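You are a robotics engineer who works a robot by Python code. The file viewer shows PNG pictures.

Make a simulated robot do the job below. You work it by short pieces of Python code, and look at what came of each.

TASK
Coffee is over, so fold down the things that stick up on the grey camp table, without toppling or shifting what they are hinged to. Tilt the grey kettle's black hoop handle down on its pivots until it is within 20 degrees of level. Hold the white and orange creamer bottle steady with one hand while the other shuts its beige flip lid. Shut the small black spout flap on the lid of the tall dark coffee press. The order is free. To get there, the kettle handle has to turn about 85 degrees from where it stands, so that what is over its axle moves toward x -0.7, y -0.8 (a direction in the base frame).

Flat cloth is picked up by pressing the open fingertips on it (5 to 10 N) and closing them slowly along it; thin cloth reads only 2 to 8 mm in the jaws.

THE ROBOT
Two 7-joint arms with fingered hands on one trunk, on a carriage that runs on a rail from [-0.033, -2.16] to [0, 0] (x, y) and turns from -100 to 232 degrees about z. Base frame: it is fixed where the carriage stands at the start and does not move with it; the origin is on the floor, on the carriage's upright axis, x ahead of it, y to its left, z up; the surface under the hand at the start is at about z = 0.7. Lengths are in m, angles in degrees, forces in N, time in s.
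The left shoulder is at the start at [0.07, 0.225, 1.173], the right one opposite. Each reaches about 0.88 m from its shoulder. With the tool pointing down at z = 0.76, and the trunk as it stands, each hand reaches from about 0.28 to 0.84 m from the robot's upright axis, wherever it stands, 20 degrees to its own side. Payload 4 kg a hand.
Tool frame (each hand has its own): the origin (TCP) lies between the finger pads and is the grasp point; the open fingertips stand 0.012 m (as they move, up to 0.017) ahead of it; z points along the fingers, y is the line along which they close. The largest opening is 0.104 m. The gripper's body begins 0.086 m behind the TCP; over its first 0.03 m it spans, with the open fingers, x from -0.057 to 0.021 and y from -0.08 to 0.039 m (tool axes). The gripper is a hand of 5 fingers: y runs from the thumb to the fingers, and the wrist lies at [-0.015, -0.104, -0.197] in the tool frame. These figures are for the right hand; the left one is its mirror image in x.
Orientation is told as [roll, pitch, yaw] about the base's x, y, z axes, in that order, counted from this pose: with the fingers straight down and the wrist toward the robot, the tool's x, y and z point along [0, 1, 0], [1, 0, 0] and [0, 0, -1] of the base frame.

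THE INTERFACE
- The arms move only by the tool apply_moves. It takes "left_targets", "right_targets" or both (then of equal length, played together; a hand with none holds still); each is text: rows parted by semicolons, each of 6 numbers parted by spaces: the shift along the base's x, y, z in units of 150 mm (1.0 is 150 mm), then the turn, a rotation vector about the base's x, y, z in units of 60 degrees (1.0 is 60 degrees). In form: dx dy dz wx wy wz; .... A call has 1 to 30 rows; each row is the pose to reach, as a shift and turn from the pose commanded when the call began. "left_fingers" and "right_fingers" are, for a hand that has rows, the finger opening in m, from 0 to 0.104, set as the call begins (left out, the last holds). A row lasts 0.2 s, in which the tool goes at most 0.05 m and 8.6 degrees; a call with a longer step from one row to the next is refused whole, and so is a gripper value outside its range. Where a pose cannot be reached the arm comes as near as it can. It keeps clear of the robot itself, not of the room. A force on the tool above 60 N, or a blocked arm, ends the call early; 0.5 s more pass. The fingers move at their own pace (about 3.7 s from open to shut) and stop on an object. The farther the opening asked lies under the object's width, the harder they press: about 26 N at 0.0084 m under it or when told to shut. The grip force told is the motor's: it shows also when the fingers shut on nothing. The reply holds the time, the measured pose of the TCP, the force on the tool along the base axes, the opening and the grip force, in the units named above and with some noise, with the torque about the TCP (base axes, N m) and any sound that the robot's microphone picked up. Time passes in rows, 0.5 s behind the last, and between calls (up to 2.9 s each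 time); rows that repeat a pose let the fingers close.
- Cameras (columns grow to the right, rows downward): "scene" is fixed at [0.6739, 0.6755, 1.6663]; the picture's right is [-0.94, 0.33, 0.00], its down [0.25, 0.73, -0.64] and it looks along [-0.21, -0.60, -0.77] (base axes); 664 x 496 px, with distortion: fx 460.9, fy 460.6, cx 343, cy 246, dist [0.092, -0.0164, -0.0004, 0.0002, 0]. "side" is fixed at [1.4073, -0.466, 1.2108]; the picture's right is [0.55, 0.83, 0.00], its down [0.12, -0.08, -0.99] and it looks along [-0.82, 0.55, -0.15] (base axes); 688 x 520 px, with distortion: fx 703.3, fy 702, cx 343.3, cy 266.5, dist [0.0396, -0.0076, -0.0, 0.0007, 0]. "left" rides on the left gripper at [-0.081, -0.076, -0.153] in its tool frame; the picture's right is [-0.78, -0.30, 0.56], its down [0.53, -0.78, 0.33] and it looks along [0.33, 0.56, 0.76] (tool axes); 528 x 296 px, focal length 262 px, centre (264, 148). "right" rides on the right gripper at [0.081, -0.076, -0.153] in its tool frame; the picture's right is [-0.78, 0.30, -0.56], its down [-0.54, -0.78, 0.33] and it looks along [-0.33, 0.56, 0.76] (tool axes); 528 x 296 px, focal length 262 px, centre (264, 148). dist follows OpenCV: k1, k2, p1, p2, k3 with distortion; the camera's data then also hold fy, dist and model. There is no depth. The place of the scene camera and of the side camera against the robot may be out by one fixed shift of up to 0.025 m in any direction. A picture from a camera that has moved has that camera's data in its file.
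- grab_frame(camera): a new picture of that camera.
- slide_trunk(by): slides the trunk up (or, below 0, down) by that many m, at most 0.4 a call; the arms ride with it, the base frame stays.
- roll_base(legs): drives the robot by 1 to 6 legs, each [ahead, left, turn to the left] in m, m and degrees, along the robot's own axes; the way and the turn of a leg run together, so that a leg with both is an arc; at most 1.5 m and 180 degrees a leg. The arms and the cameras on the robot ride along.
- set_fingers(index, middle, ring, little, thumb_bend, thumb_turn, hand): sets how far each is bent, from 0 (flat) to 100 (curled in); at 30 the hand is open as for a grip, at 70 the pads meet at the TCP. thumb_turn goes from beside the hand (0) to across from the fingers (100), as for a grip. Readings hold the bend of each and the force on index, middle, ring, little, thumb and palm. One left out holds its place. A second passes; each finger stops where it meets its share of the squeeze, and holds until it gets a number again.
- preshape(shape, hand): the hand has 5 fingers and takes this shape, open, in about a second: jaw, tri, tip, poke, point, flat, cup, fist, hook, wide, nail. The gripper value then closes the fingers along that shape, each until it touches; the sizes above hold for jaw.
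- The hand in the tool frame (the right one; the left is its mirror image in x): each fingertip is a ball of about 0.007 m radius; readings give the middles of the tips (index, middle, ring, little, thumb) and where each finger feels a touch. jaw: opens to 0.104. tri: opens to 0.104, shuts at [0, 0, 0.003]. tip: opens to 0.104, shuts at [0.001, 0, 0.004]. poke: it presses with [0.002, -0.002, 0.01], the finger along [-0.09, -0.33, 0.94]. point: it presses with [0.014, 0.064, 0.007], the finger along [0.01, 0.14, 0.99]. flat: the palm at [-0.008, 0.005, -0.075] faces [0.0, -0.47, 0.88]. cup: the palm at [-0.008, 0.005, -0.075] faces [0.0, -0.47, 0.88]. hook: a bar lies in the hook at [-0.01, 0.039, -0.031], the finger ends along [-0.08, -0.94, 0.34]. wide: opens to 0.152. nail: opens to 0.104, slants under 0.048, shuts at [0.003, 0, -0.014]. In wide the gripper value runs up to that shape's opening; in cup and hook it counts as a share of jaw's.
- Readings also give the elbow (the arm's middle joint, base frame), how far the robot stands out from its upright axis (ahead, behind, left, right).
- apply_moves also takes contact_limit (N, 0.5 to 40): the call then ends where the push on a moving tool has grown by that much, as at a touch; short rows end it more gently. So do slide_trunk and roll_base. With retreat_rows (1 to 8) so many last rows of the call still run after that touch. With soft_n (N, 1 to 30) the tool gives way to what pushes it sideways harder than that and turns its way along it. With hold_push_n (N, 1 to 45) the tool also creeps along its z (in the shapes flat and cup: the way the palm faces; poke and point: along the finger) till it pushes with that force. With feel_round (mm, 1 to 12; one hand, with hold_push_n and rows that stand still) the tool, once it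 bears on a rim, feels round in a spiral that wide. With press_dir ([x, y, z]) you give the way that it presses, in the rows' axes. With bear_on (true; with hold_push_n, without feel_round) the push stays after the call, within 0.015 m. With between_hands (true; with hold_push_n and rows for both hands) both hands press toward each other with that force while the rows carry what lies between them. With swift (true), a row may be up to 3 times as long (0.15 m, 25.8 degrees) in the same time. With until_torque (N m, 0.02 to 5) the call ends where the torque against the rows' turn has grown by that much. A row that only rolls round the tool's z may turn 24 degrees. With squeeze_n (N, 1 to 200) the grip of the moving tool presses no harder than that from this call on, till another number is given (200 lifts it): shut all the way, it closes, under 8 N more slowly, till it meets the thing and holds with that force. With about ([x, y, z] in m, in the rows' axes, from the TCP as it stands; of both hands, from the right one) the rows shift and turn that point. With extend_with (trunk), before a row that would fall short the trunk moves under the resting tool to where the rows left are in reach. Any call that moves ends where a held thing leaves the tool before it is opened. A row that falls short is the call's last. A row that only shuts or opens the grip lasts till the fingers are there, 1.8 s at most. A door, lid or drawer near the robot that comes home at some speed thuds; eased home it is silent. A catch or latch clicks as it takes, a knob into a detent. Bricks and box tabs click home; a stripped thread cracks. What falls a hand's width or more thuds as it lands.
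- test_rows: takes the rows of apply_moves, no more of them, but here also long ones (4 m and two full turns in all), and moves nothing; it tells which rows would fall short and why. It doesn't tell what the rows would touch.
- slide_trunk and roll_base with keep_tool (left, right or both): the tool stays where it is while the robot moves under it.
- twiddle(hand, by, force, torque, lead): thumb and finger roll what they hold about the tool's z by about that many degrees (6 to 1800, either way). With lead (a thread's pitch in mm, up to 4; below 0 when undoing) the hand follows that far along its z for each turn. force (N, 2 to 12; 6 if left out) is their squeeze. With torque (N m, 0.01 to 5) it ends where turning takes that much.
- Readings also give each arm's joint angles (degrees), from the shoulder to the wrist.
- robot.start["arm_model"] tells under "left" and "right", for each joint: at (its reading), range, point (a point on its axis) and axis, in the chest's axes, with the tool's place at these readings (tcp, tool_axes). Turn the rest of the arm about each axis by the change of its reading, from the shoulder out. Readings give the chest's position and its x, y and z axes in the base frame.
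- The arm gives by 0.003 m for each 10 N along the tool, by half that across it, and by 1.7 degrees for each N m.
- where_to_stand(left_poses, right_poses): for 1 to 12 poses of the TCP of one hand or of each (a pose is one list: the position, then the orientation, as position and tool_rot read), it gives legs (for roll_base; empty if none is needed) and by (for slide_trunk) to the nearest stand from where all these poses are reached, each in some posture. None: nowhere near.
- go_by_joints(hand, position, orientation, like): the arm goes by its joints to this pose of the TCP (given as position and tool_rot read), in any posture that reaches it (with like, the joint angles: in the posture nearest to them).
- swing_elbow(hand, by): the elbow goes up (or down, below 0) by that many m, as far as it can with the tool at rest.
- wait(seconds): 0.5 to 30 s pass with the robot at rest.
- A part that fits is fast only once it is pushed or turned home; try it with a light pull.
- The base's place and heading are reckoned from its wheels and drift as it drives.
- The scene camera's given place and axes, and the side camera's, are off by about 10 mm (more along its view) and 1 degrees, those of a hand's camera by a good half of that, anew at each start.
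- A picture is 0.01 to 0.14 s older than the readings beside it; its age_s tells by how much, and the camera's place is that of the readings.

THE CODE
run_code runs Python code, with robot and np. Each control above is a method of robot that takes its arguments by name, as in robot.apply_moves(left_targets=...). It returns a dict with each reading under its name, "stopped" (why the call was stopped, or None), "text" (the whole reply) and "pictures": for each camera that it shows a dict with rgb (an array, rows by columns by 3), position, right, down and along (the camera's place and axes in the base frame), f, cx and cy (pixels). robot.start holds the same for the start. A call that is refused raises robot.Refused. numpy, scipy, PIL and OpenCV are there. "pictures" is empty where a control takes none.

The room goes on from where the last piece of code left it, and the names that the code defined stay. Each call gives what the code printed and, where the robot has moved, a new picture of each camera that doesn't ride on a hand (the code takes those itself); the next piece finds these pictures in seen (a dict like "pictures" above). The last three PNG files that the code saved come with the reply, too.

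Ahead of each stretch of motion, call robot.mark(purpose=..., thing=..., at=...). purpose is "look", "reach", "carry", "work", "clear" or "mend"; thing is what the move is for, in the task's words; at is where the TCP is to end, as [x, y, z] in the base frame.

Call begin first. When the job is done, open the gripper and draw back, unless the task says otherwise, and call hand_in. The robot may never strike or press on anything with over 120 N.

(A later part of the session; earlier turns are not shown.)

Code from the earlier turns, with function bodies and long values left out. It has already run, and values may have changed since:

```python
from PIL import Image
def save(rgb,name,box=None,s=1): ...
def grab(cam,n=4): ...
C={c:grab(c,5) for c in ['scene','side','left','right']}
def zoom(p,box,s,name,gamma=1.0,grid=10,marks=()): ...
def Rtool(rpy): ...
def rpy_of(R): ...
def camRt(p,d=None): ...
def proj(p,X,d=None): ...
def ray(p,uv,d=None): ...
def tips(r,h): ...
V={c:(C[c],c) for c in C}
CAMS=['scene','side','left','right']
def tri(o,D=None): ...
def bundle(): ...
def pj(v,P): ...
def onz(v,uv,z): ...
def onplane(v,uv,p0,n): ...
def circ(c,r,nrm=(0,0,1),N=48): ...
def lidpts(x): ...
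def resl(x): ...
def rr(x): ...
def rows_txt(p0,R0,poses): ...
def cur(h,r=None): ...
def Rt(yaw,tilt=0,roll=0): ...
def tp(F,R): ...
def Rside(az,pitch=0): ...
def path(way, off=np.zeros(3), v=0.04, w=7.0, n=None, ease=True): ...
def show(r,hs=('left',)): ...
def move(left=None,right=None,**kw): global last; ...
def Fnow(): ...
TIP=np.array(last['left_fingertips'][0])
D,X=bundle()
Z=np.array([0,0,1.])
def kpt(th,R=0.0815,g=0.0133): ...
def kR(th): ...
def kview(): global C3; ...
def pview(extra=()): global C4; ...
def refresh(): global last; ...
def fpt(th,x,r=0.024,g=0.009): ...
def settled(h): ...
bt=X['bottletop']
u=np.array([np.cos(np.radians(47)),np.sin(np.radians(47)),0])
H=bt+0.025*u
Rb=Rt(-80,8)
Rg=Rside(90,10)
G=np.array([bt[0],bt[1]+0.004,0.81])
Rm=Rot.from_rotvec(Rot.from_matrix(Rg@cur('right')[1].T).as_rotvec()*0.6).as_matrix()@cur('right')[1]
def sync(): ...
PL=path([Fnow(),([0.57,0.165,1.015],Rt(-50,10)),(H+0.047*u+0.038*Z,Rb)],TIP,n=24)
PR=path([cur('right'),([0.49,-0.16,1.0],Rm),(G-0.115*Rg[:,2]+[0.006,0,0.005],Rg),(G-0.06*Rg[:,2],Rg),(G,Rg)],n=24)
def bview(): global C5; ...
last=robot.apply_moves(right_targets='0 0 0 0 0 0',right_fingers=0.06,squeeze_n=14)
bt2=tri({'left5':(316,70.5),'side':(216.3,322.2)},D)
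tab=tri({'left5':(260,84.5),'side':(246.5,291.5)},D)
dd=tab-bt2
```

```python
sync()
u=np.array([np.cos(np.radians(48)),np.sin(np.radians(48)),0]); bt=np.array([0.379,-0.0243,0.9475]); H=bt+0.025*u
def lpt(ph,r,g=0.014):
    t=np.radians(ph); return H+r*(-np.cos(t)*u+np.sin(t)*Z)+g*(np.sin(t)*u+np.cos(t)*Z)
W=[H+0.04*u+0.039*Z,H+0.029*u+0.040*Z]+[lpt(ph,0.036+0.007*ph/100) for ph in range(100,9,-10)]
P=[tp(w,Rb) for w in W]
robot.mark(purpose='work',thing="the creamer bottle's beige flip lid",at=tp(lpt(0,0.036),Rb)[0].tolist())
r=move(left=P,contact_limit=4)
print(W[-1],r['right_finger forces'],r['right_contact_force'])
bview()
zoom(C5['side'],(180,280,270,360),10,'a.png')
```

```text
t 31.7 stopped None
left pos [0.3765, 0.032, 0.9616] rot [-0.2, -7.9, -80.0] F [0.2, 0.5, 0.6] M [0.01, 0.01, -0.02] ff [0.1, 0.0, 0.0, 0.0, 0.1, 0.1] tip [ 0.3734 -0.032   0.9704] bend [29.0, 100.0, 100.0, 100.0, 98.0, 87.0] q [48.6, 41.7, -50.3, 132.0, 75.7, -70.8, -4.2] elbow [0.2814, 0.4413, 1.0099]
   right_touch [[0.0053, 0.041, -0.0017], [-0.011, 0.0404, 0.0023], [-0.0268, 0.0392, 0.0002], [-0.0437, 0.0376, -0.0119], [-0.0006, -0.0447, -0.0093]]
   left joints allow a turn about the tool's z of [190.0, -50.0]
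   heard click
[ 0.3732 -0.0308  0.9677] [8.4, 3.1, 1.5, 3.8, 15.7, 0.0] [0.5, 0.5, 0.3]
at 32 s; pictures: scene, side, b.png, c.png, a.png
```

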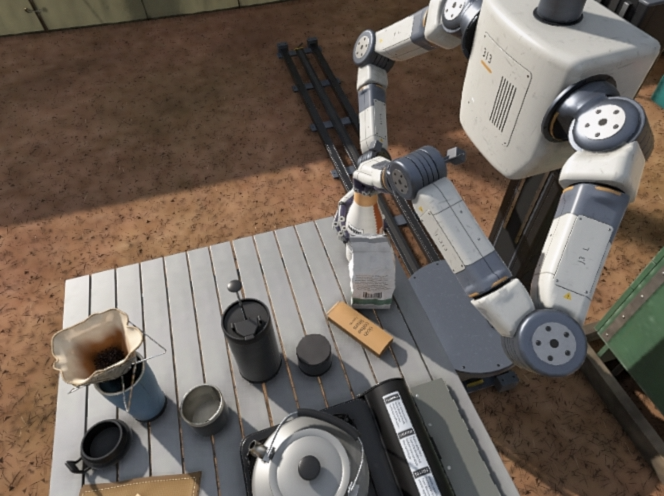

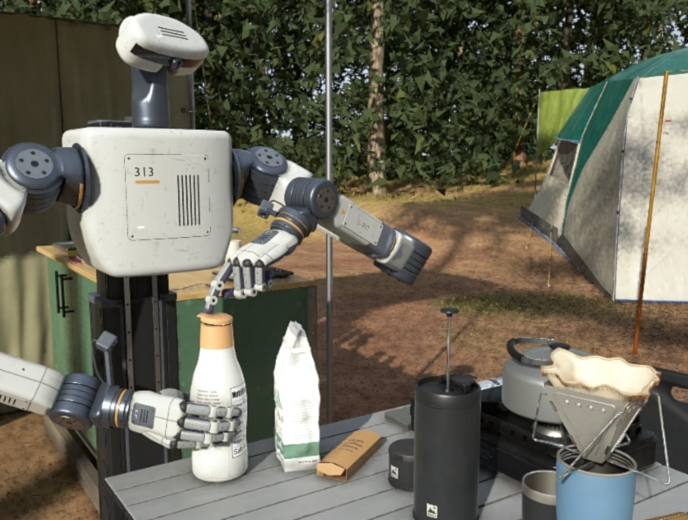

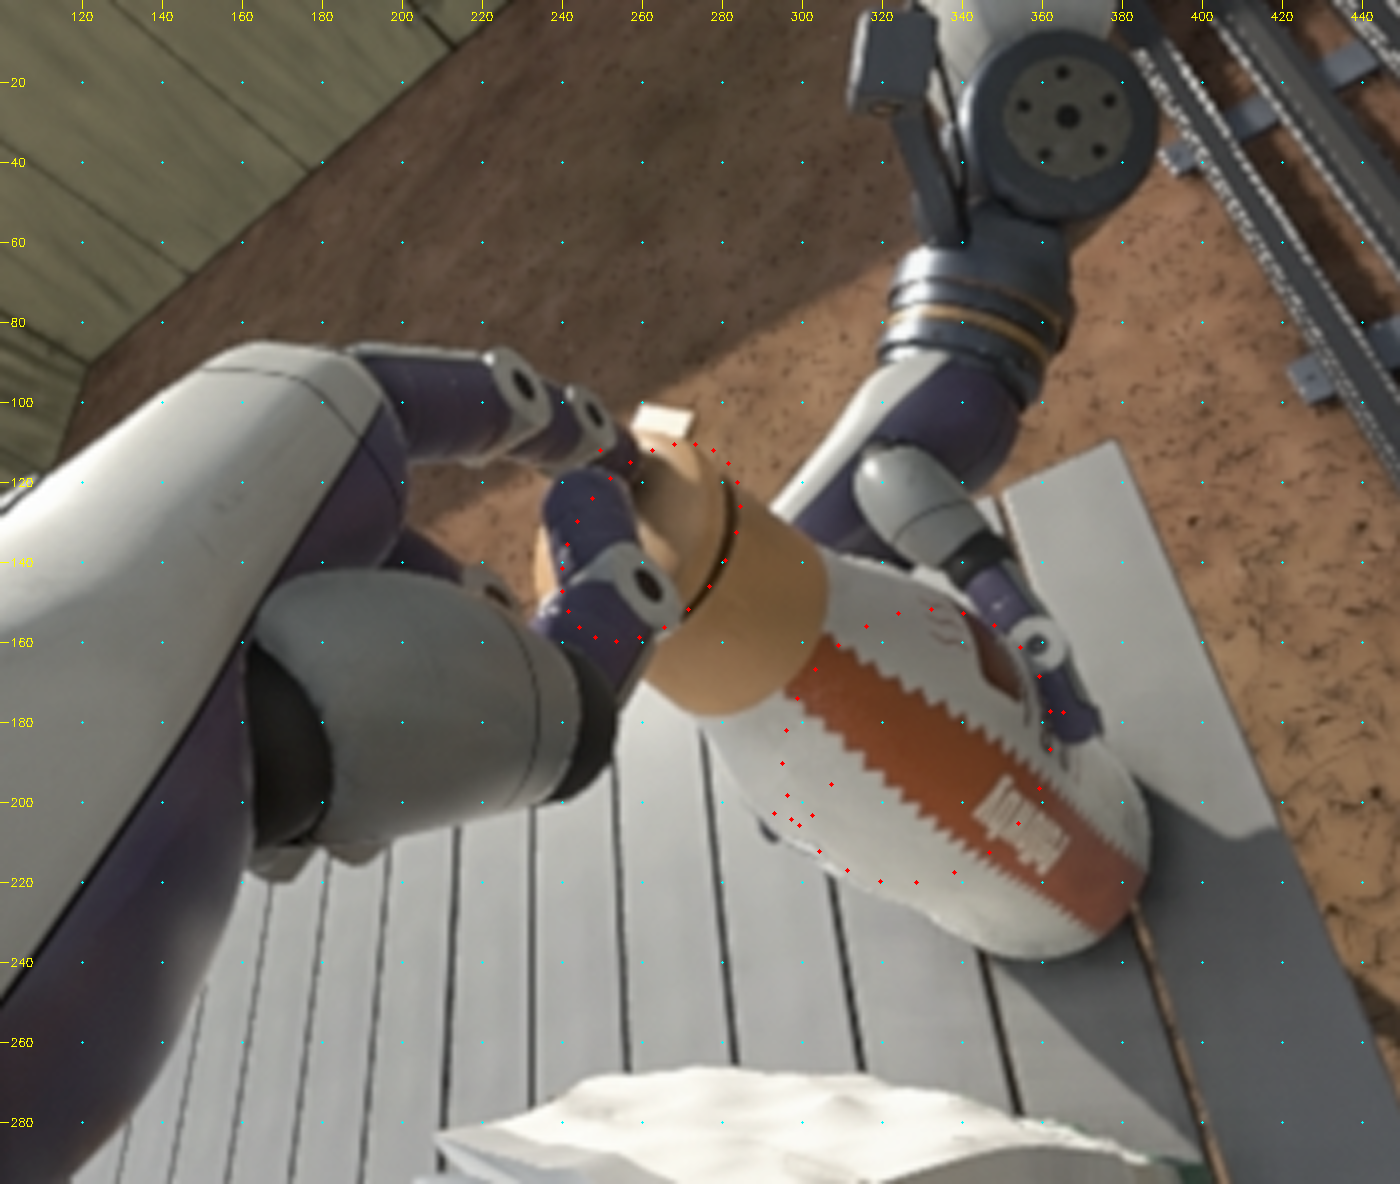

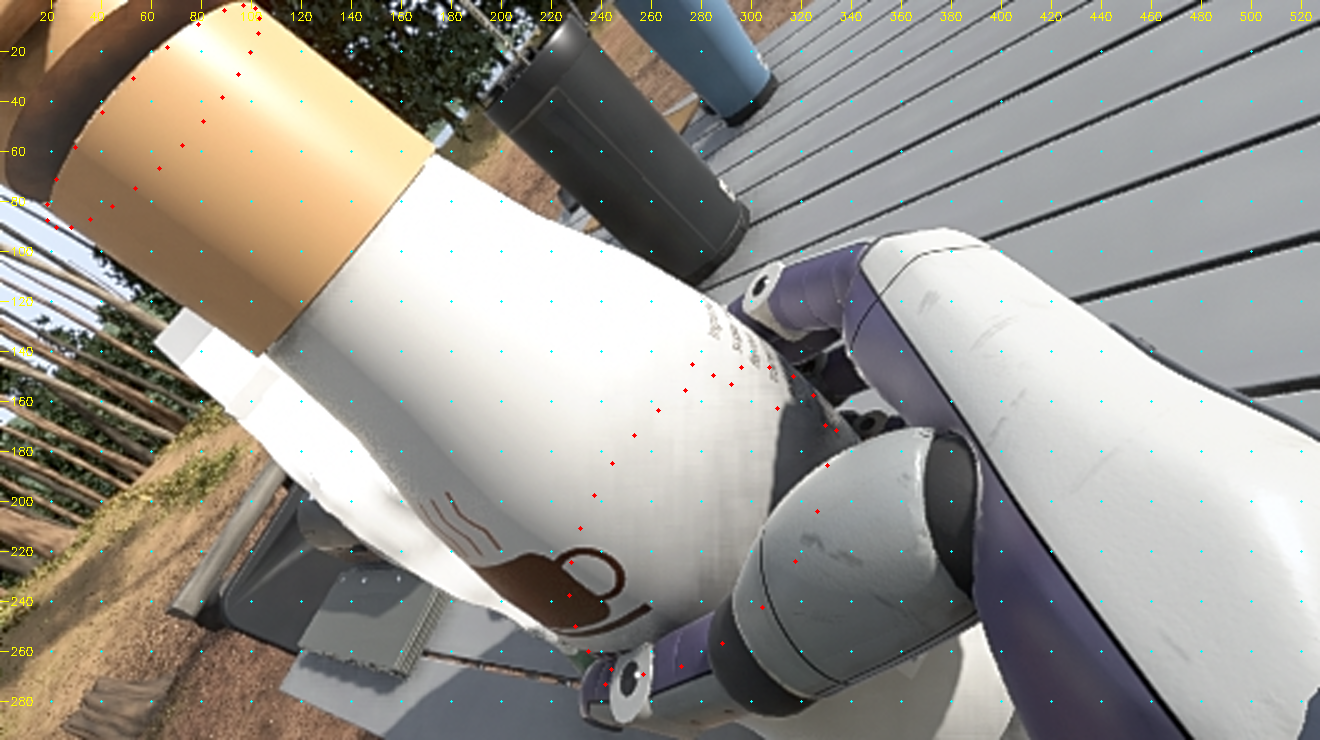

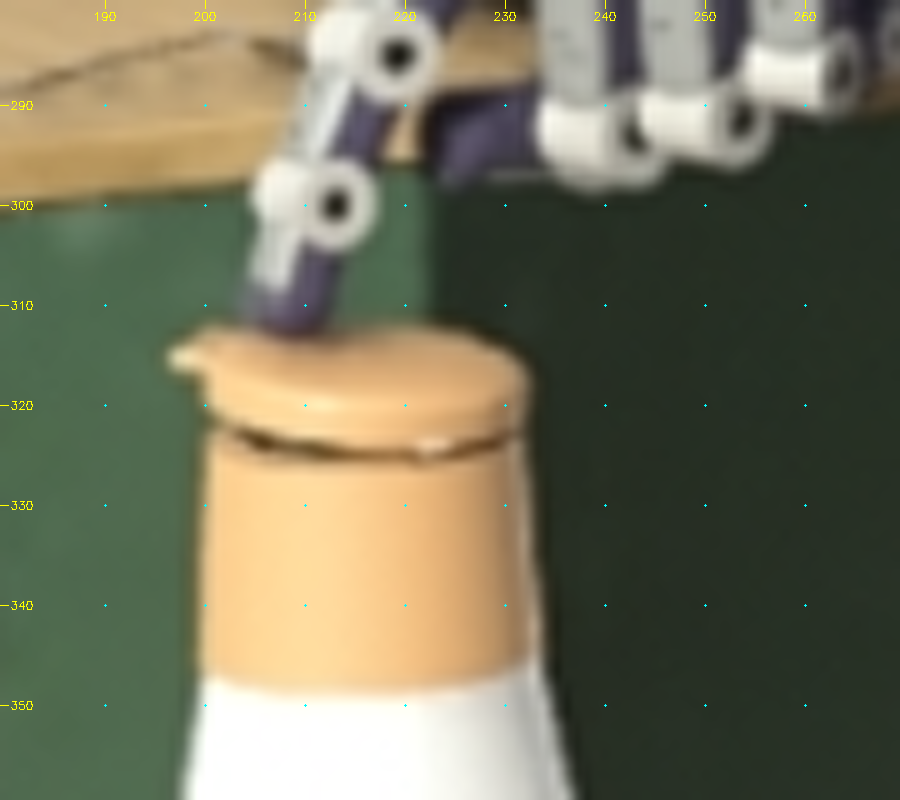

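```python
sync(); p,R=cur('left'); print(Fnow()[0])
r=move(left=[(p+[0,0,-0.001*i],R) for i in range(1,17)],contact_limit=7)
print(r['right_finger forces'],r['right_contact_force'])
bview()
zoom(C5['side'],(180,280,270,360),10,'a.png')
zoom(C5['right'],(0,0,200,150),5,'c.png')
```

```text
[ 0.3723 -0.03    0.9686]
t 34.8 stopped stopped in row 13 (left hand): the force on the tool changed by as much as was asked; the commanded pose now lies on the row's line, as far along as the tool got
left pos [0.3758, 0.0308, 0.9549] rot [-0.2, -8.7, -80.1] F [-0.6, -0.5, 3.1] M [-0.19, 0.0, -0.02] ff [2.7, 0.1, 0.1, 0.1, 0.1, 0.0] tip [ 0.3727 -0.032   0.9635] bend [29.0, 100.0, 100.0, 100.0, 98.0, 87.0] q [47.4, 42.1, -50.5, 131.7, 75.4, -69.5, -5.3] elbow [0.2699, 0.44, 1.0031]
   left_touch [[-0.013, 0.0603, 0.0046], None, None, None, None]
   right_touch [[0.0064, 0.0411, -0.0023], [-0.0112, 0.0413, 0.0035], [-0.0285, 0.0403, 0.0021], [-0.0421, 0.0379, -0.0134], [0.0006, -0.0461, -0.0078]]
   left joints allow a turn about the tool's z of [190.0, -140.0]
   stopped in row 13 (left hand) the force on the tool changed by as much as was asked; the commanded pose now lies on the row's line, as far along as the tool got
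[8.7, 3.3, 2.0, 0.7, 14.2, 0.0] [0.4, 0.0, -0.2]
at 35 s; pictures: scene, side, b.png, a.png, c.png
```

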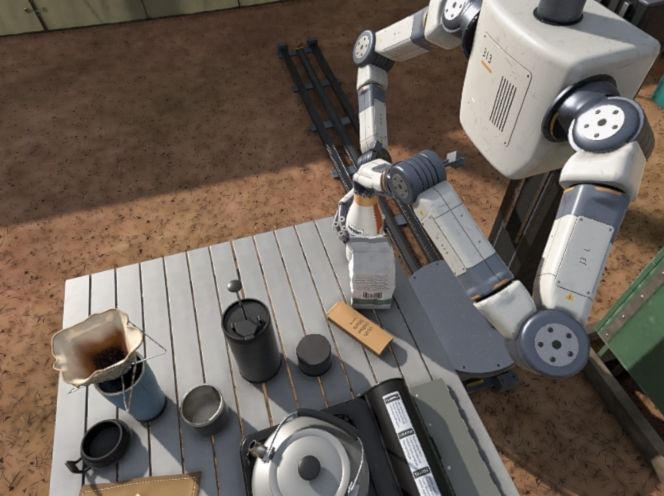

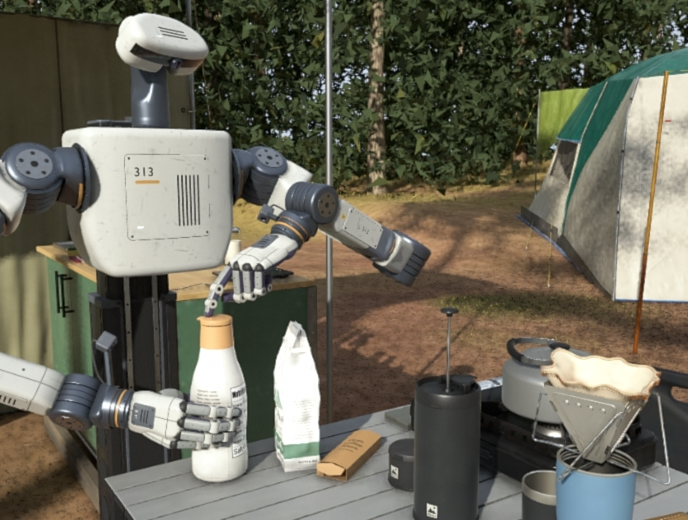

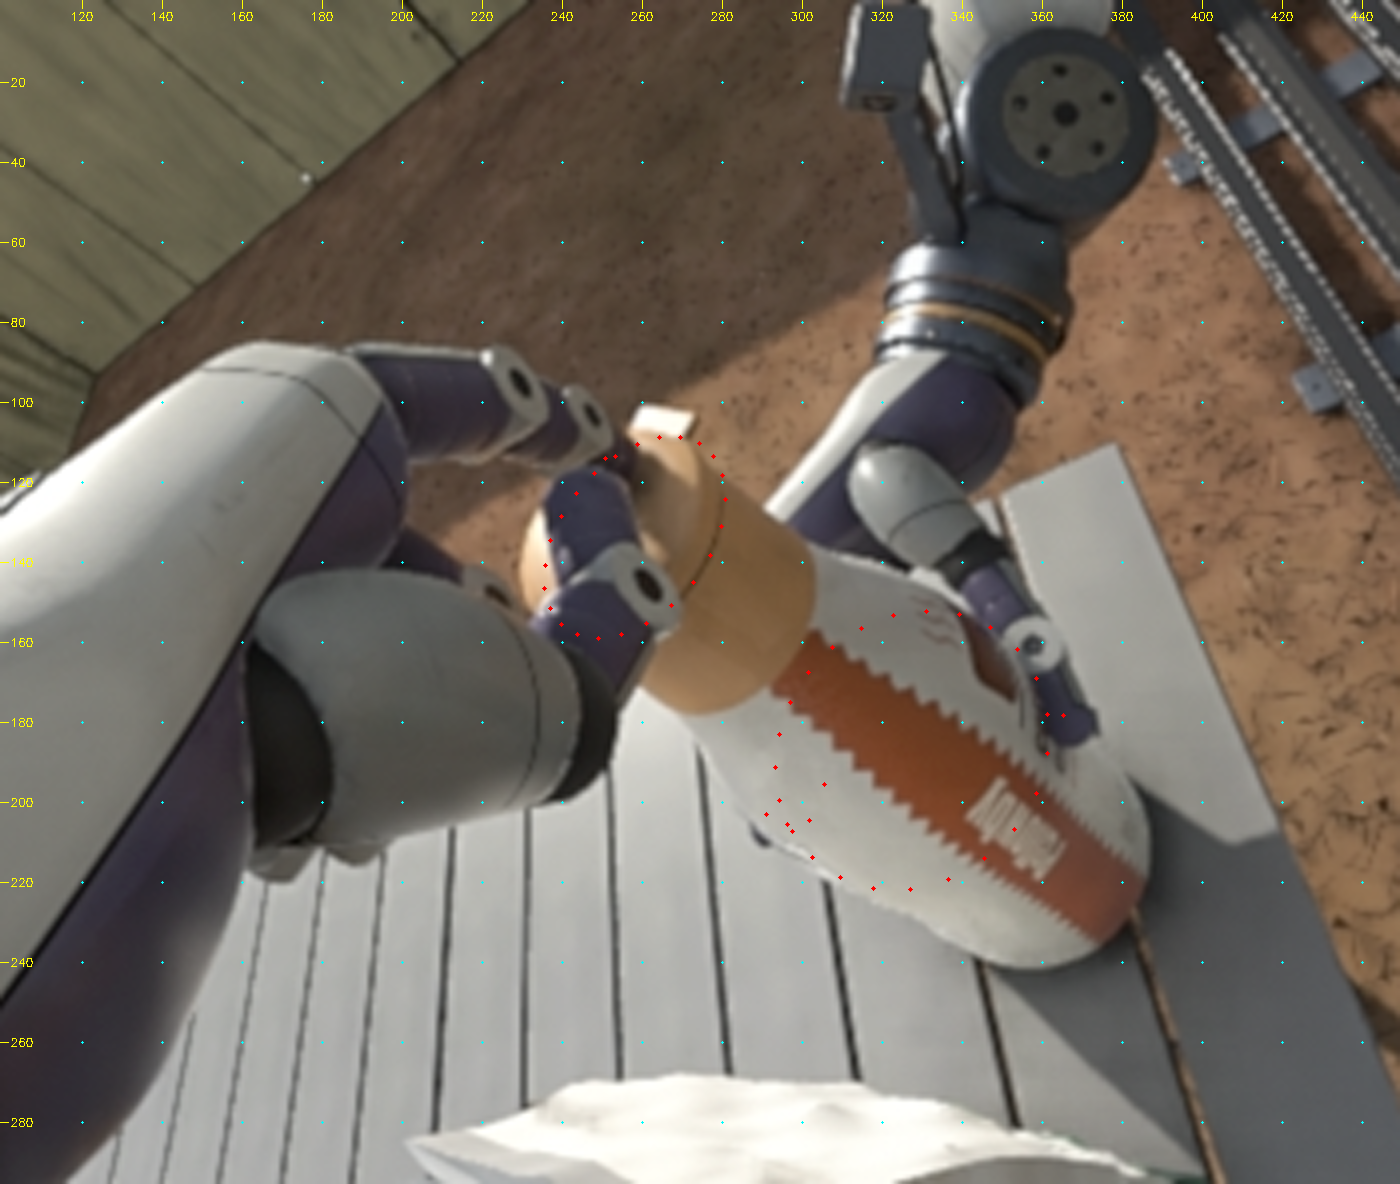

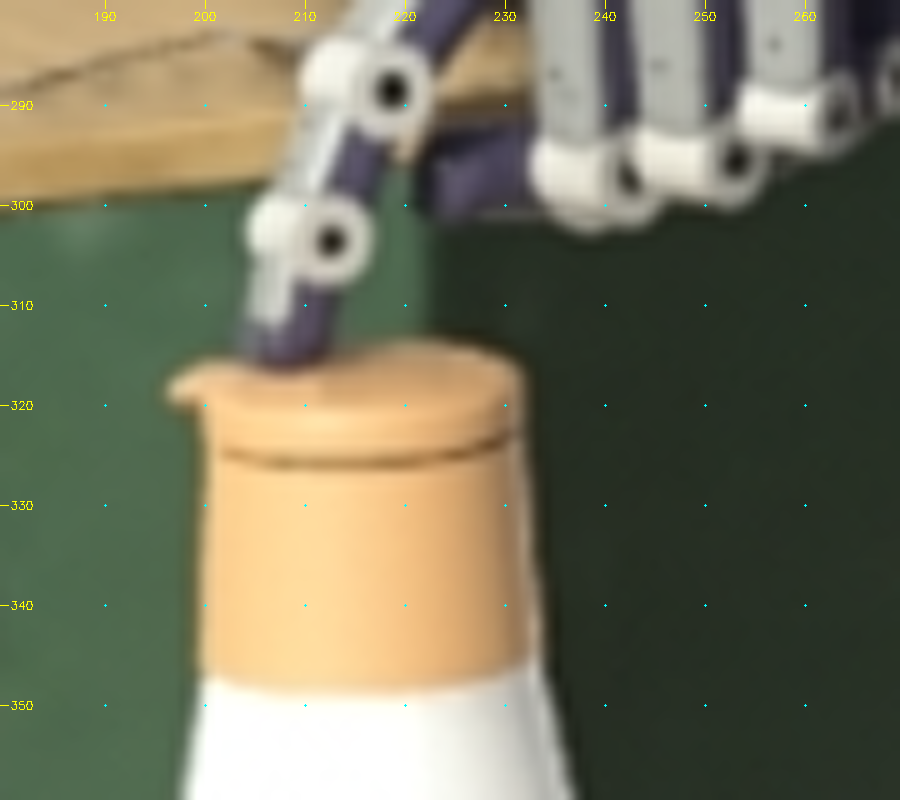

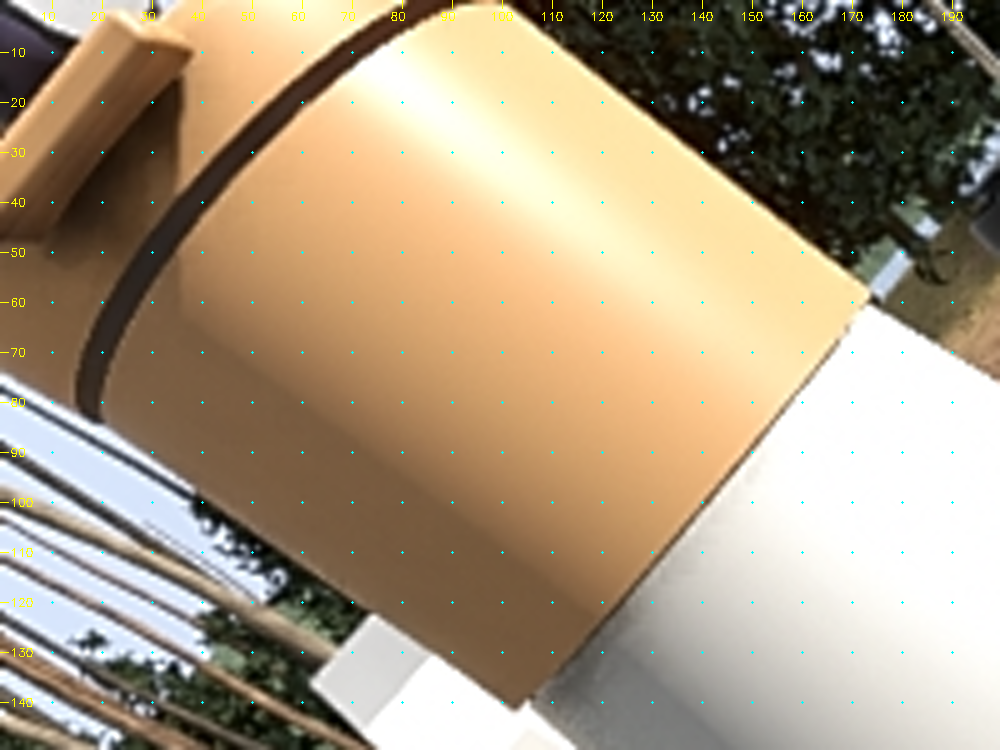

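```python
sync(); F0=Fnow()[0]
P=path([Fnow(),(F0+[0,0.001,0.015],Rb),(F0+[0.012,0.022,0.055],Rb)],TIP,n=4)
robot.mark(purpose='clear',thing="the creamer bottle's beige flip lid",at=P[-1][0].tolist())
r=move(left=P)
print(r['right_finger forces'],r['right_contact_force'])
bview()
zoom(C5['side'],(180,280,270,360),10,'a.png')
zoom(C5['right'],(0,0,200,150),5,'c.png')
zoom(C5['left'],(240,80,400,240),6,'b.png')
```

```text
t 36.0 stopped None
left pos [0.3898, 0.0526, 1.0095] rot [-0.2, -7.5, -80.2] F [-0.3, -0.6, -0.5] M [0.02, -0.04, 0.02] ff [0.0, 0.0, 0.0, 0.0, 0.1, 0.0] tip [ 0.3867 -0.0103  1.0168] bend [29.0, 100.0, 100.0, 100.0, 98.0, 87.0] q [54.6, 43.4, -45.4, 130.1, 85.3, -75.1, -5.0] elbow [0.2872, 0.4479, 1.0354]
   right_touch [[0.0058, 0.0412, -0.0016], [-0.0106, 0.041, 0.0027], [-0.0273, 0.04, 0.0013], [-0.0427, 0.0377, -0.013], [0.0017, -0.0461, -0.0085]]
   left joints allow a turn about the tool's z of [190.0, -140.0]
[8.6, 3.0, 1.9, 0.3, 14.1, 0.0] [-0.3, 0.3, -0.1]
at 36 s; pictures: scene, side, a.png, c.png, b.png
```

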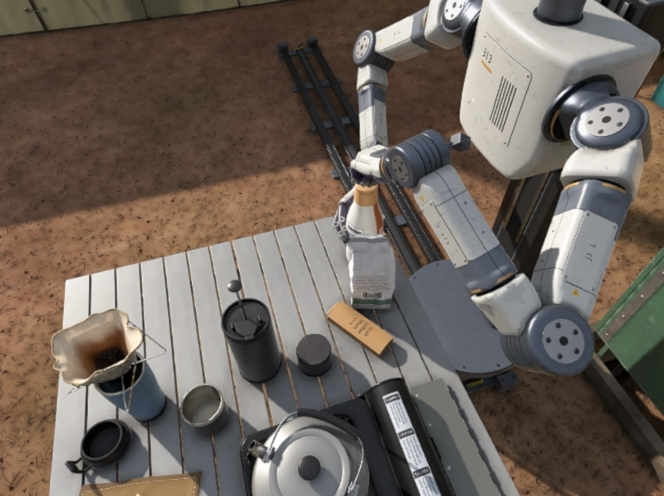

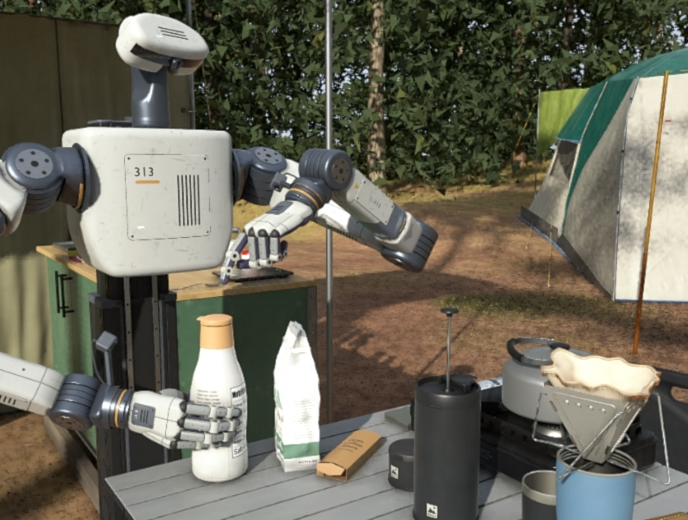

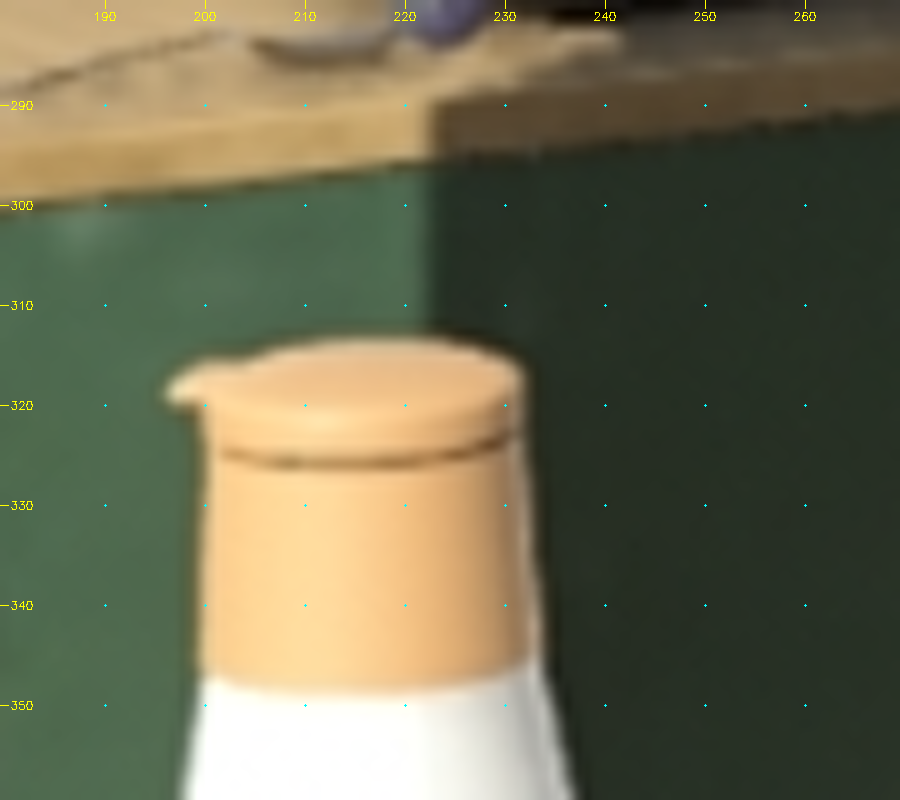

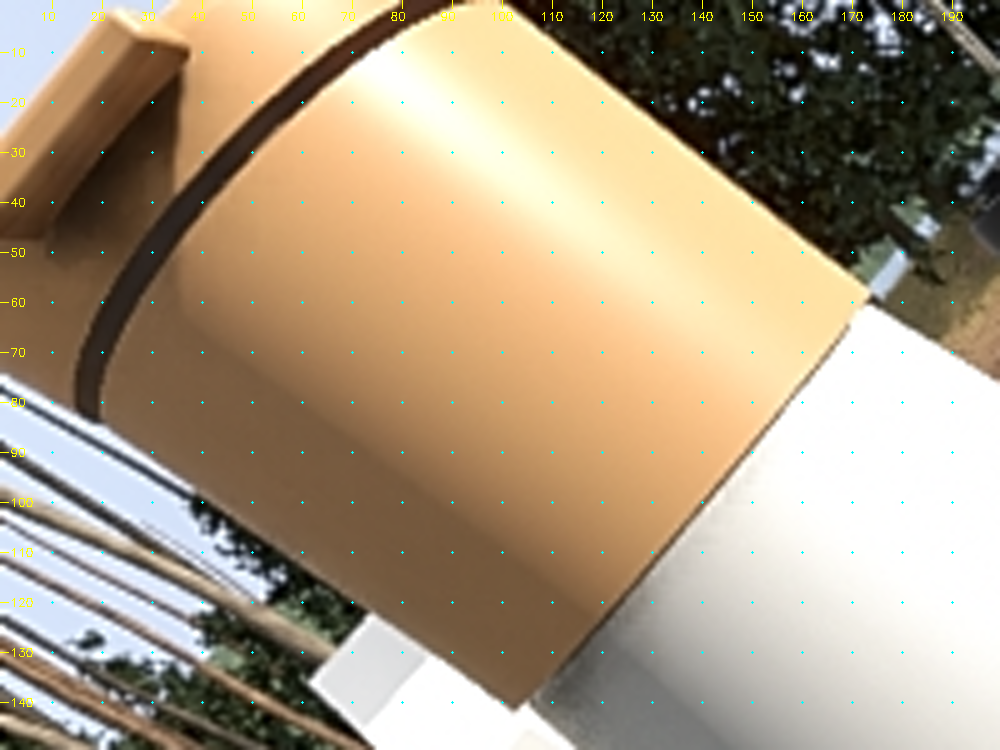

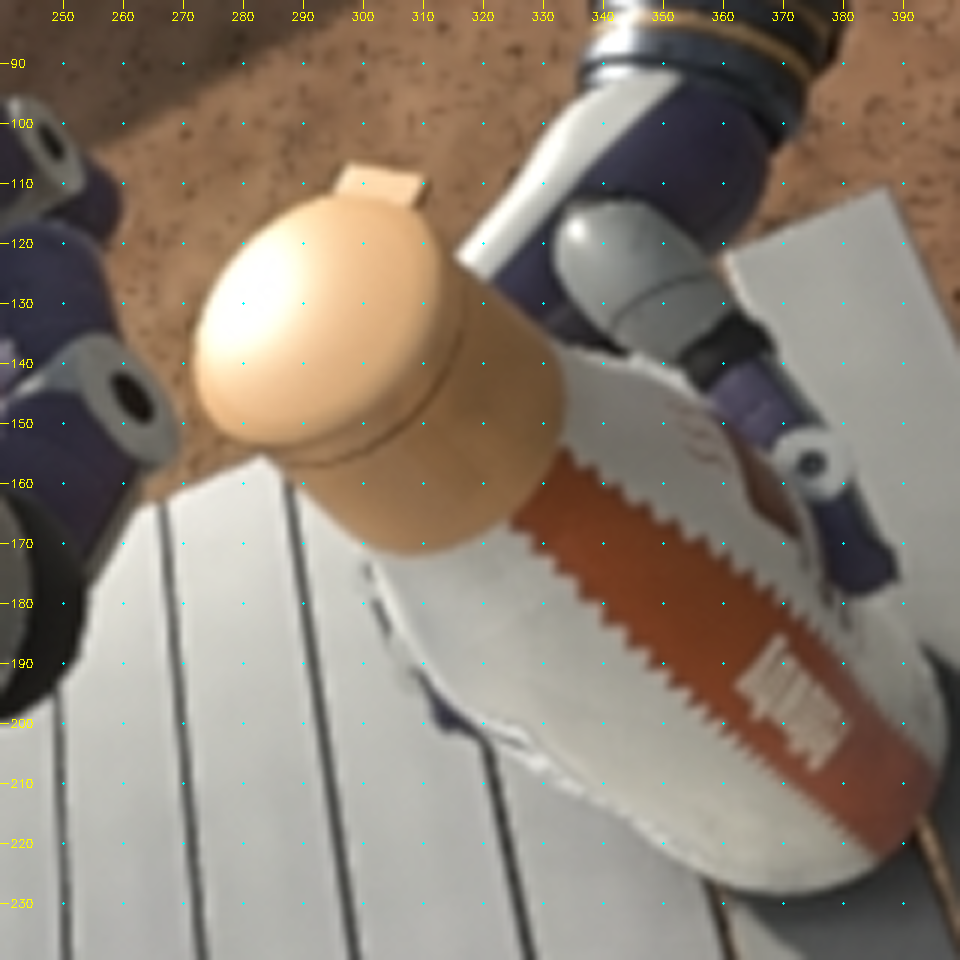

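```python
Gend=G-0.16*Rg[:,2]+[0.02,-0.01,0.06]
robot.mark(purpose='clear',thing="the white and orange creamer bottle",at=Gend.tolist())
last=robot.apply_moves(right_targets='0 0 0 0 0 0',right_fingers=0.135)
show(last,('right',)); print(last['right_grip_width'],last['right_fingertips'])
if last['right_grip_width']>0.12 and max(last['right_finger forces'])<0.5:
    sync(); pr,Rr=cur('right')
    PR=path([(pr,Rr),(pr-0.075*Rg[:,2],Rr),(Gend,Rside(85,18))],n=9)
    PL=path([Fnow(),([0.44,0.13,1.12],Rt(-60,8))],TIP,n=9)
    t=robot.test_rows(left_targets=rows_txt(*cur('left'),PL),right_targets=rows_txt(*cur('right'),PR))['text']; print(t)
    if t.startswith('every row'): r=move(left=PL,right=PR,left_fingers=0.104)
E={c:grab(c,4) for c in ['scene','side']}
Image.fromarray(np.vstack([zoom(C['side'],(170,275,688,520),2.5,None,0.8,grid=0),zoom(E['side'],(170,275,688,520),2.5,None,0.8,grid=0)])).save('a.png')
Image.fromarray(np.hstack([zoom(C['scene'],(40,160,440,496),2,None,0.8,grid=0),zoom(E['scene'],(40,160,440,496),2,None,0.8,grid=0)])).save('b.png')
```

```text
t 37.8 stopped None
right pos [0.3825, -0.0188, 0.8082] rot [80.1, 0.1, 0.1] F [-0.7, 0.7, 0.5] M [-0.02, 0.03, -0.01] ff [0.0, 0.0, 0.1, 0.0, 0.0, 0.0] tip [ 0.4559 -0.0251  0.8156] bend [22.0, 21.0, 20.0, 13.0, 0.0, 100.0] q [29.8, 52.2, -88.3, 111.7, -94.8, -25.4, -140.6] elbow [0.1833, -0.4815, 0.9789]
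   left_mean force [0.06, -0.28, -0.1]
   right_mean force [0.02, -0.25, -0.36]
   right joints allow a turn about the tool's z of [10.0, -110.0]
0.1351 [[0.0063, 0.0734, -0.0076], [-0.0106, 0.0748, -0.0047], [-0.0259, 0.0752, -0.0097], [-0.0427, 0.0694, -0.0285], [-0.0015, -0.0751, -0.0084]]
every row is in reach
left fingertips at the last pose, as now bent (base frame): [[0.439, 0.129, 1.122], [0.42, 0.206, 1.169], [0.433, 0.217, 1.175], [0.443, 0.224, 1.179], [0.418, 0.157, 1.145]]
right fingertips at the last pose, as now bent (base frame): [[0.474, -0.197, 0.906], [0.476, -0.201, 0.89], [0.475, -0.21, 0.876], [0.467, -0.232, 0.866], [0.326, -0.188, 0.9]]
t 40.1 stopped None
left pos [0.4201, 0.1901, 1.1131] rot [0.0, -8.0, -59.8] F [-0.3, -0.4, 0.7] M [-0.01, 0.02, 0.0] ff [0.1, 0.0, 0.0, 0.0, 0.1, 0.2] tip [0.4391 0.1301 1.1209] bend [29.0, 100.0, 100.0, 100.0, 98.0, 87.0] q [59.8, 63.2, -28.2, 126.9, 100.5, -80.0, -0.1] elbow [0.215, 0.5253, 1.1072]
right pos [0.4021, -0.187, 0.8986] rot [71.8, 0.2, -4.6] F [0.4, 0.5, -0.4] M [0.02, 0.0, -0.03] ff [0.0, 0.0, 0.0, 0.1, 0.0, 0.1] tip [ 0.4749 -0.1981  0.9067] bend [22.0, 21.0, 20.0, 13.0, 0.0, 100.0] q [42.2, 84.4, -89.2, 124.5, -113.4, -19.8, -110.7] elbow [0.1037, -0.5624, 1.1343]
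   left joints allow a turn about the tool's z of [180.0, -190.0]
   right joints allow a turn about the tool's z of [10.0, -120.0]
at 40 s; pictures: scene, side, a.png, b.png
```

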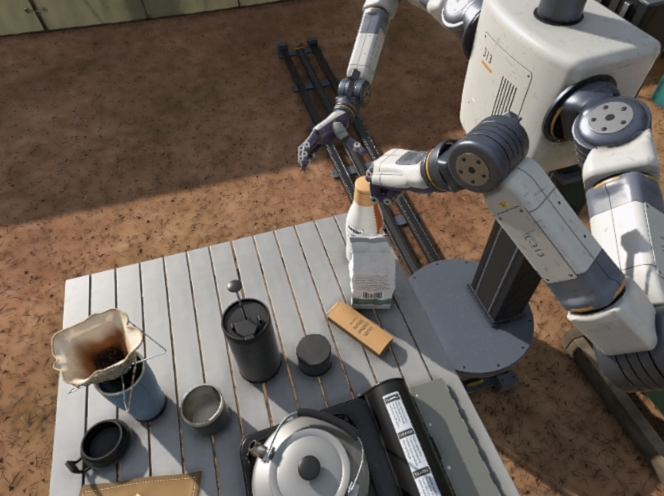

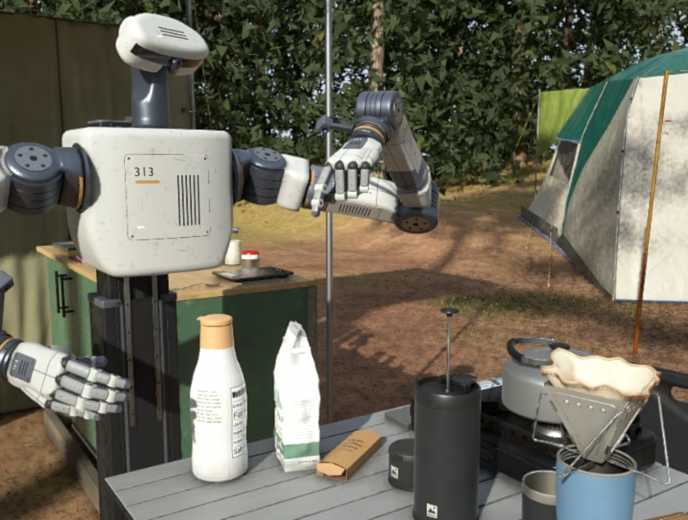

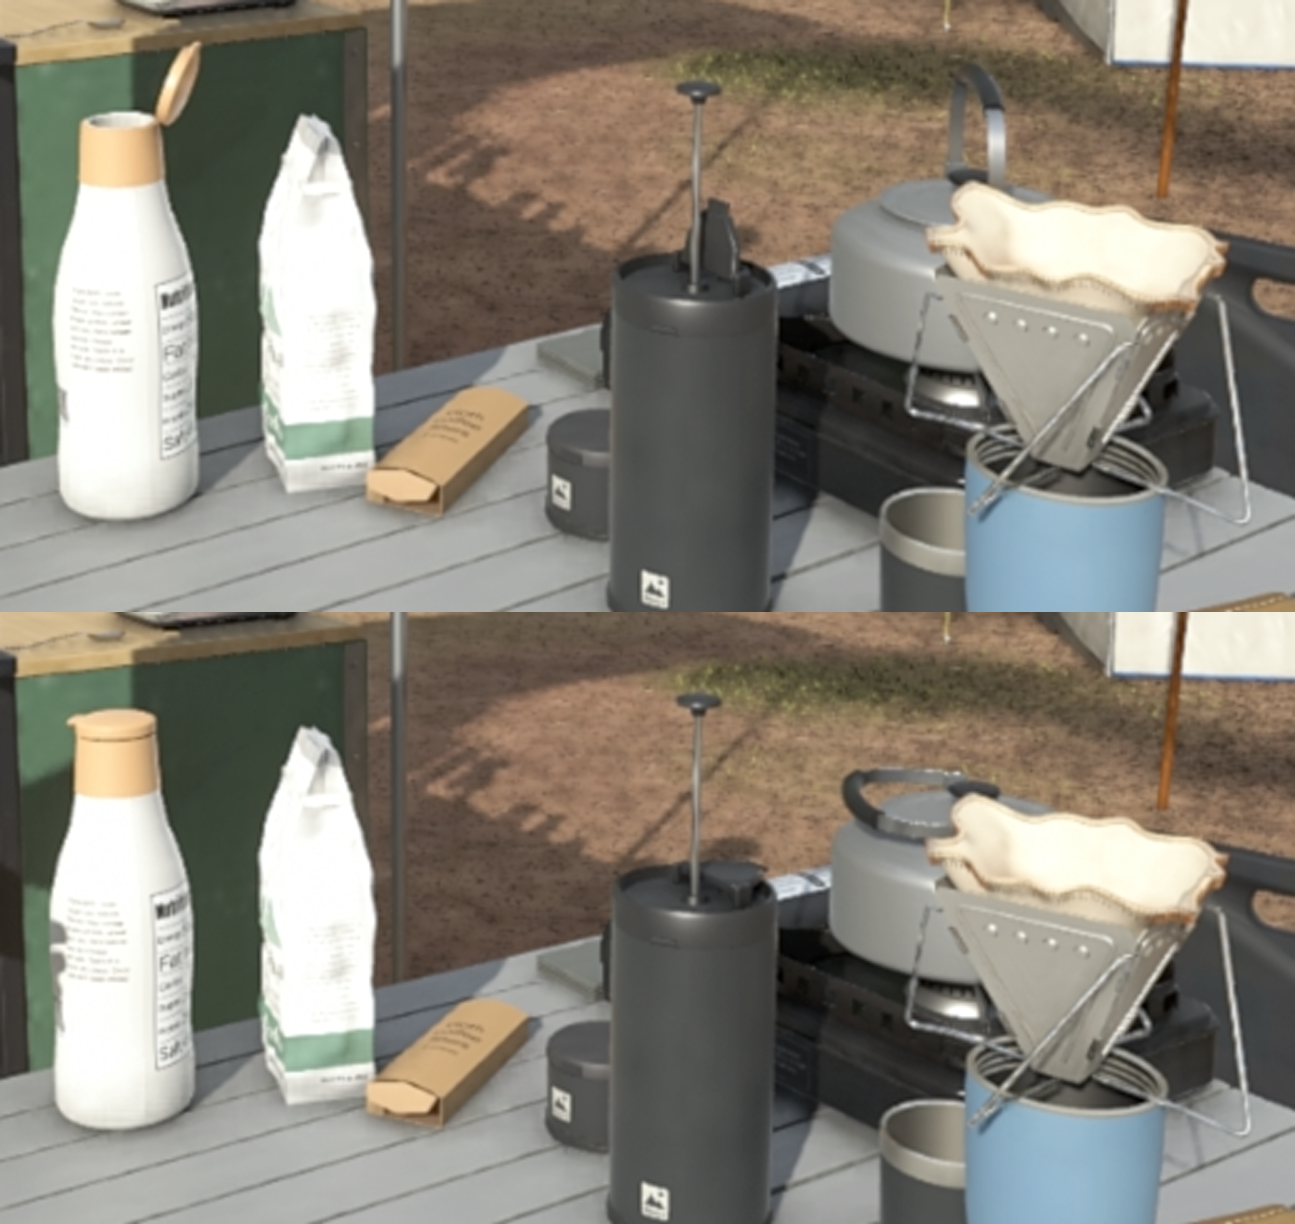

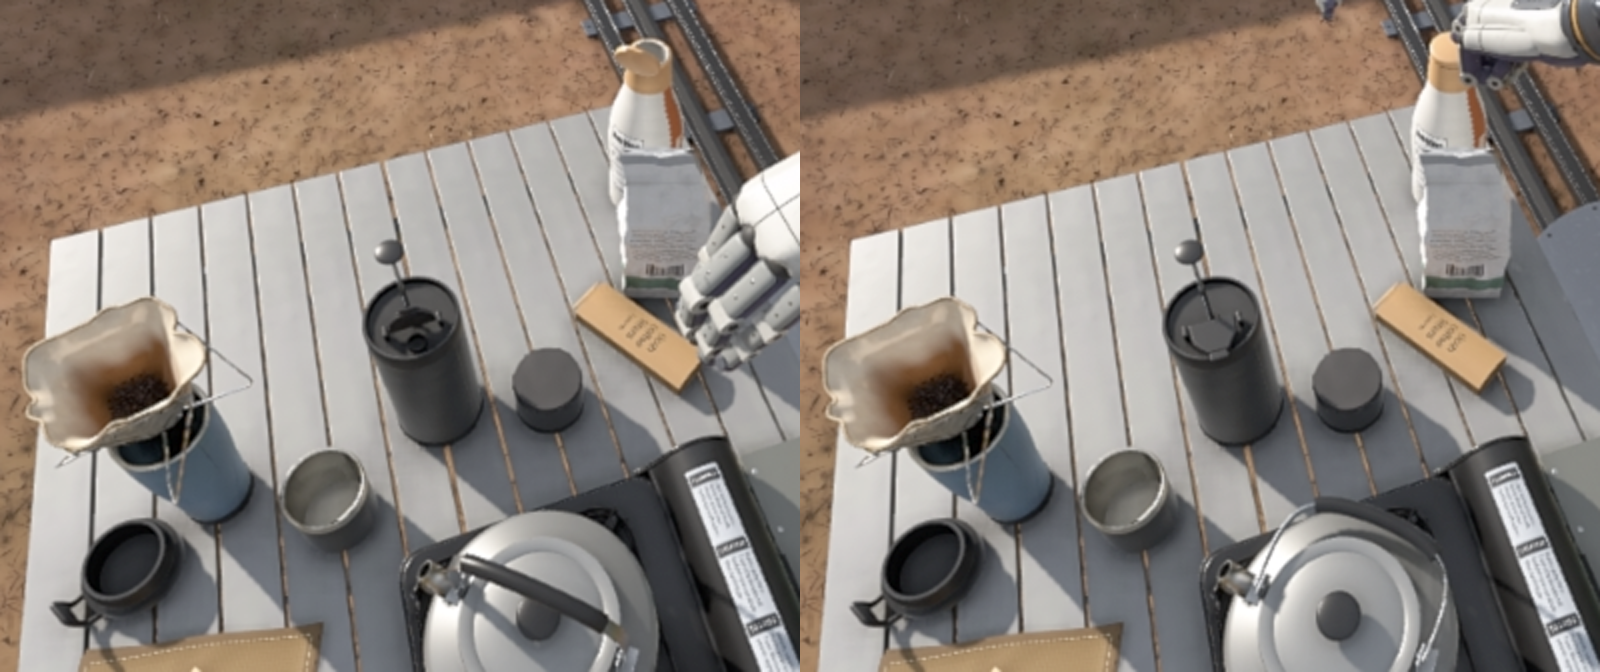

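```python
robot.mark(purpose='clear',thing="the creamer bottle's beige flip lid",at=list(last['left_position']))
last=robot.preshape(shape='jaw',hand='left')
show(last,('left','right')); print(last['left_grip_width'])
```

```text
t 41.0 stopped None
left pos [0.4196, 0.1897, 1.1128] rot [-0.1, -8.0, -59.9] F [-0.4, 0.0, 0.4] M [0.01, 0.01, 0.02] ff [0.0, 0.1, 0.1, 0.0, 0.1, 0.1] tip [0.4437 0.1369 1.1184] bend [30.0, 33.0, 33.0, 40.0, 32.0, 97.0] q [59.8, 63.2, -28.3, 127.0, 100.5, -80.1, 0.0] elbow [0.2195, 0.523, 1.1088]
right pos [0.402, -0.1868, 0.8984] rot [71.9, 0.2, -4.6] F [-0.6, 0.2, -0.6] M [-0.01, 0.02, 0.01] ff [0.0, 0.0, 0.0, 0.0, 0.0, 0.1] tip [ 0.4748 -0.1979  0.9065] bend [22.0, 21.0, 20.0, 13.0, 0.0, 100.0] q [42.2, 84.3, -89.2, 124.4, -113.4, -19.9, -110.6] elbow [0.1042, -0.5612, 1.1323]
0.0982
at 41 s; pictures: scene, side
```

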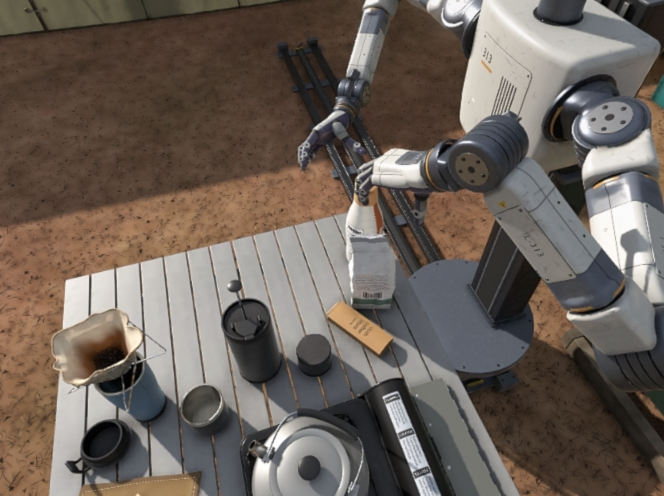

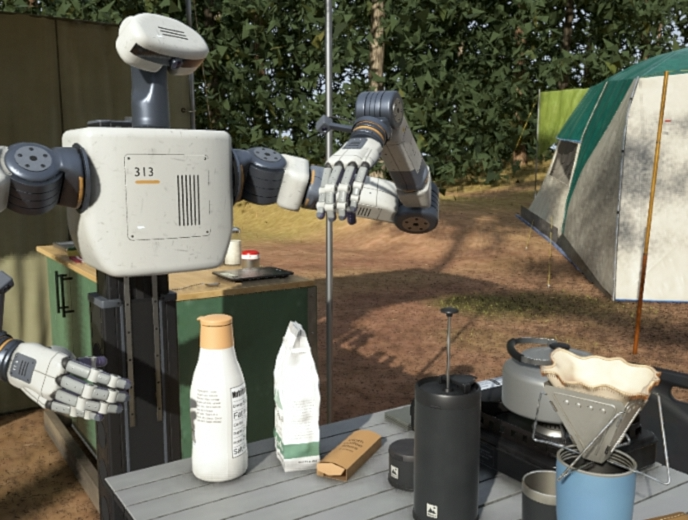

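Request:
hand_in()

```text
Handed in.
```

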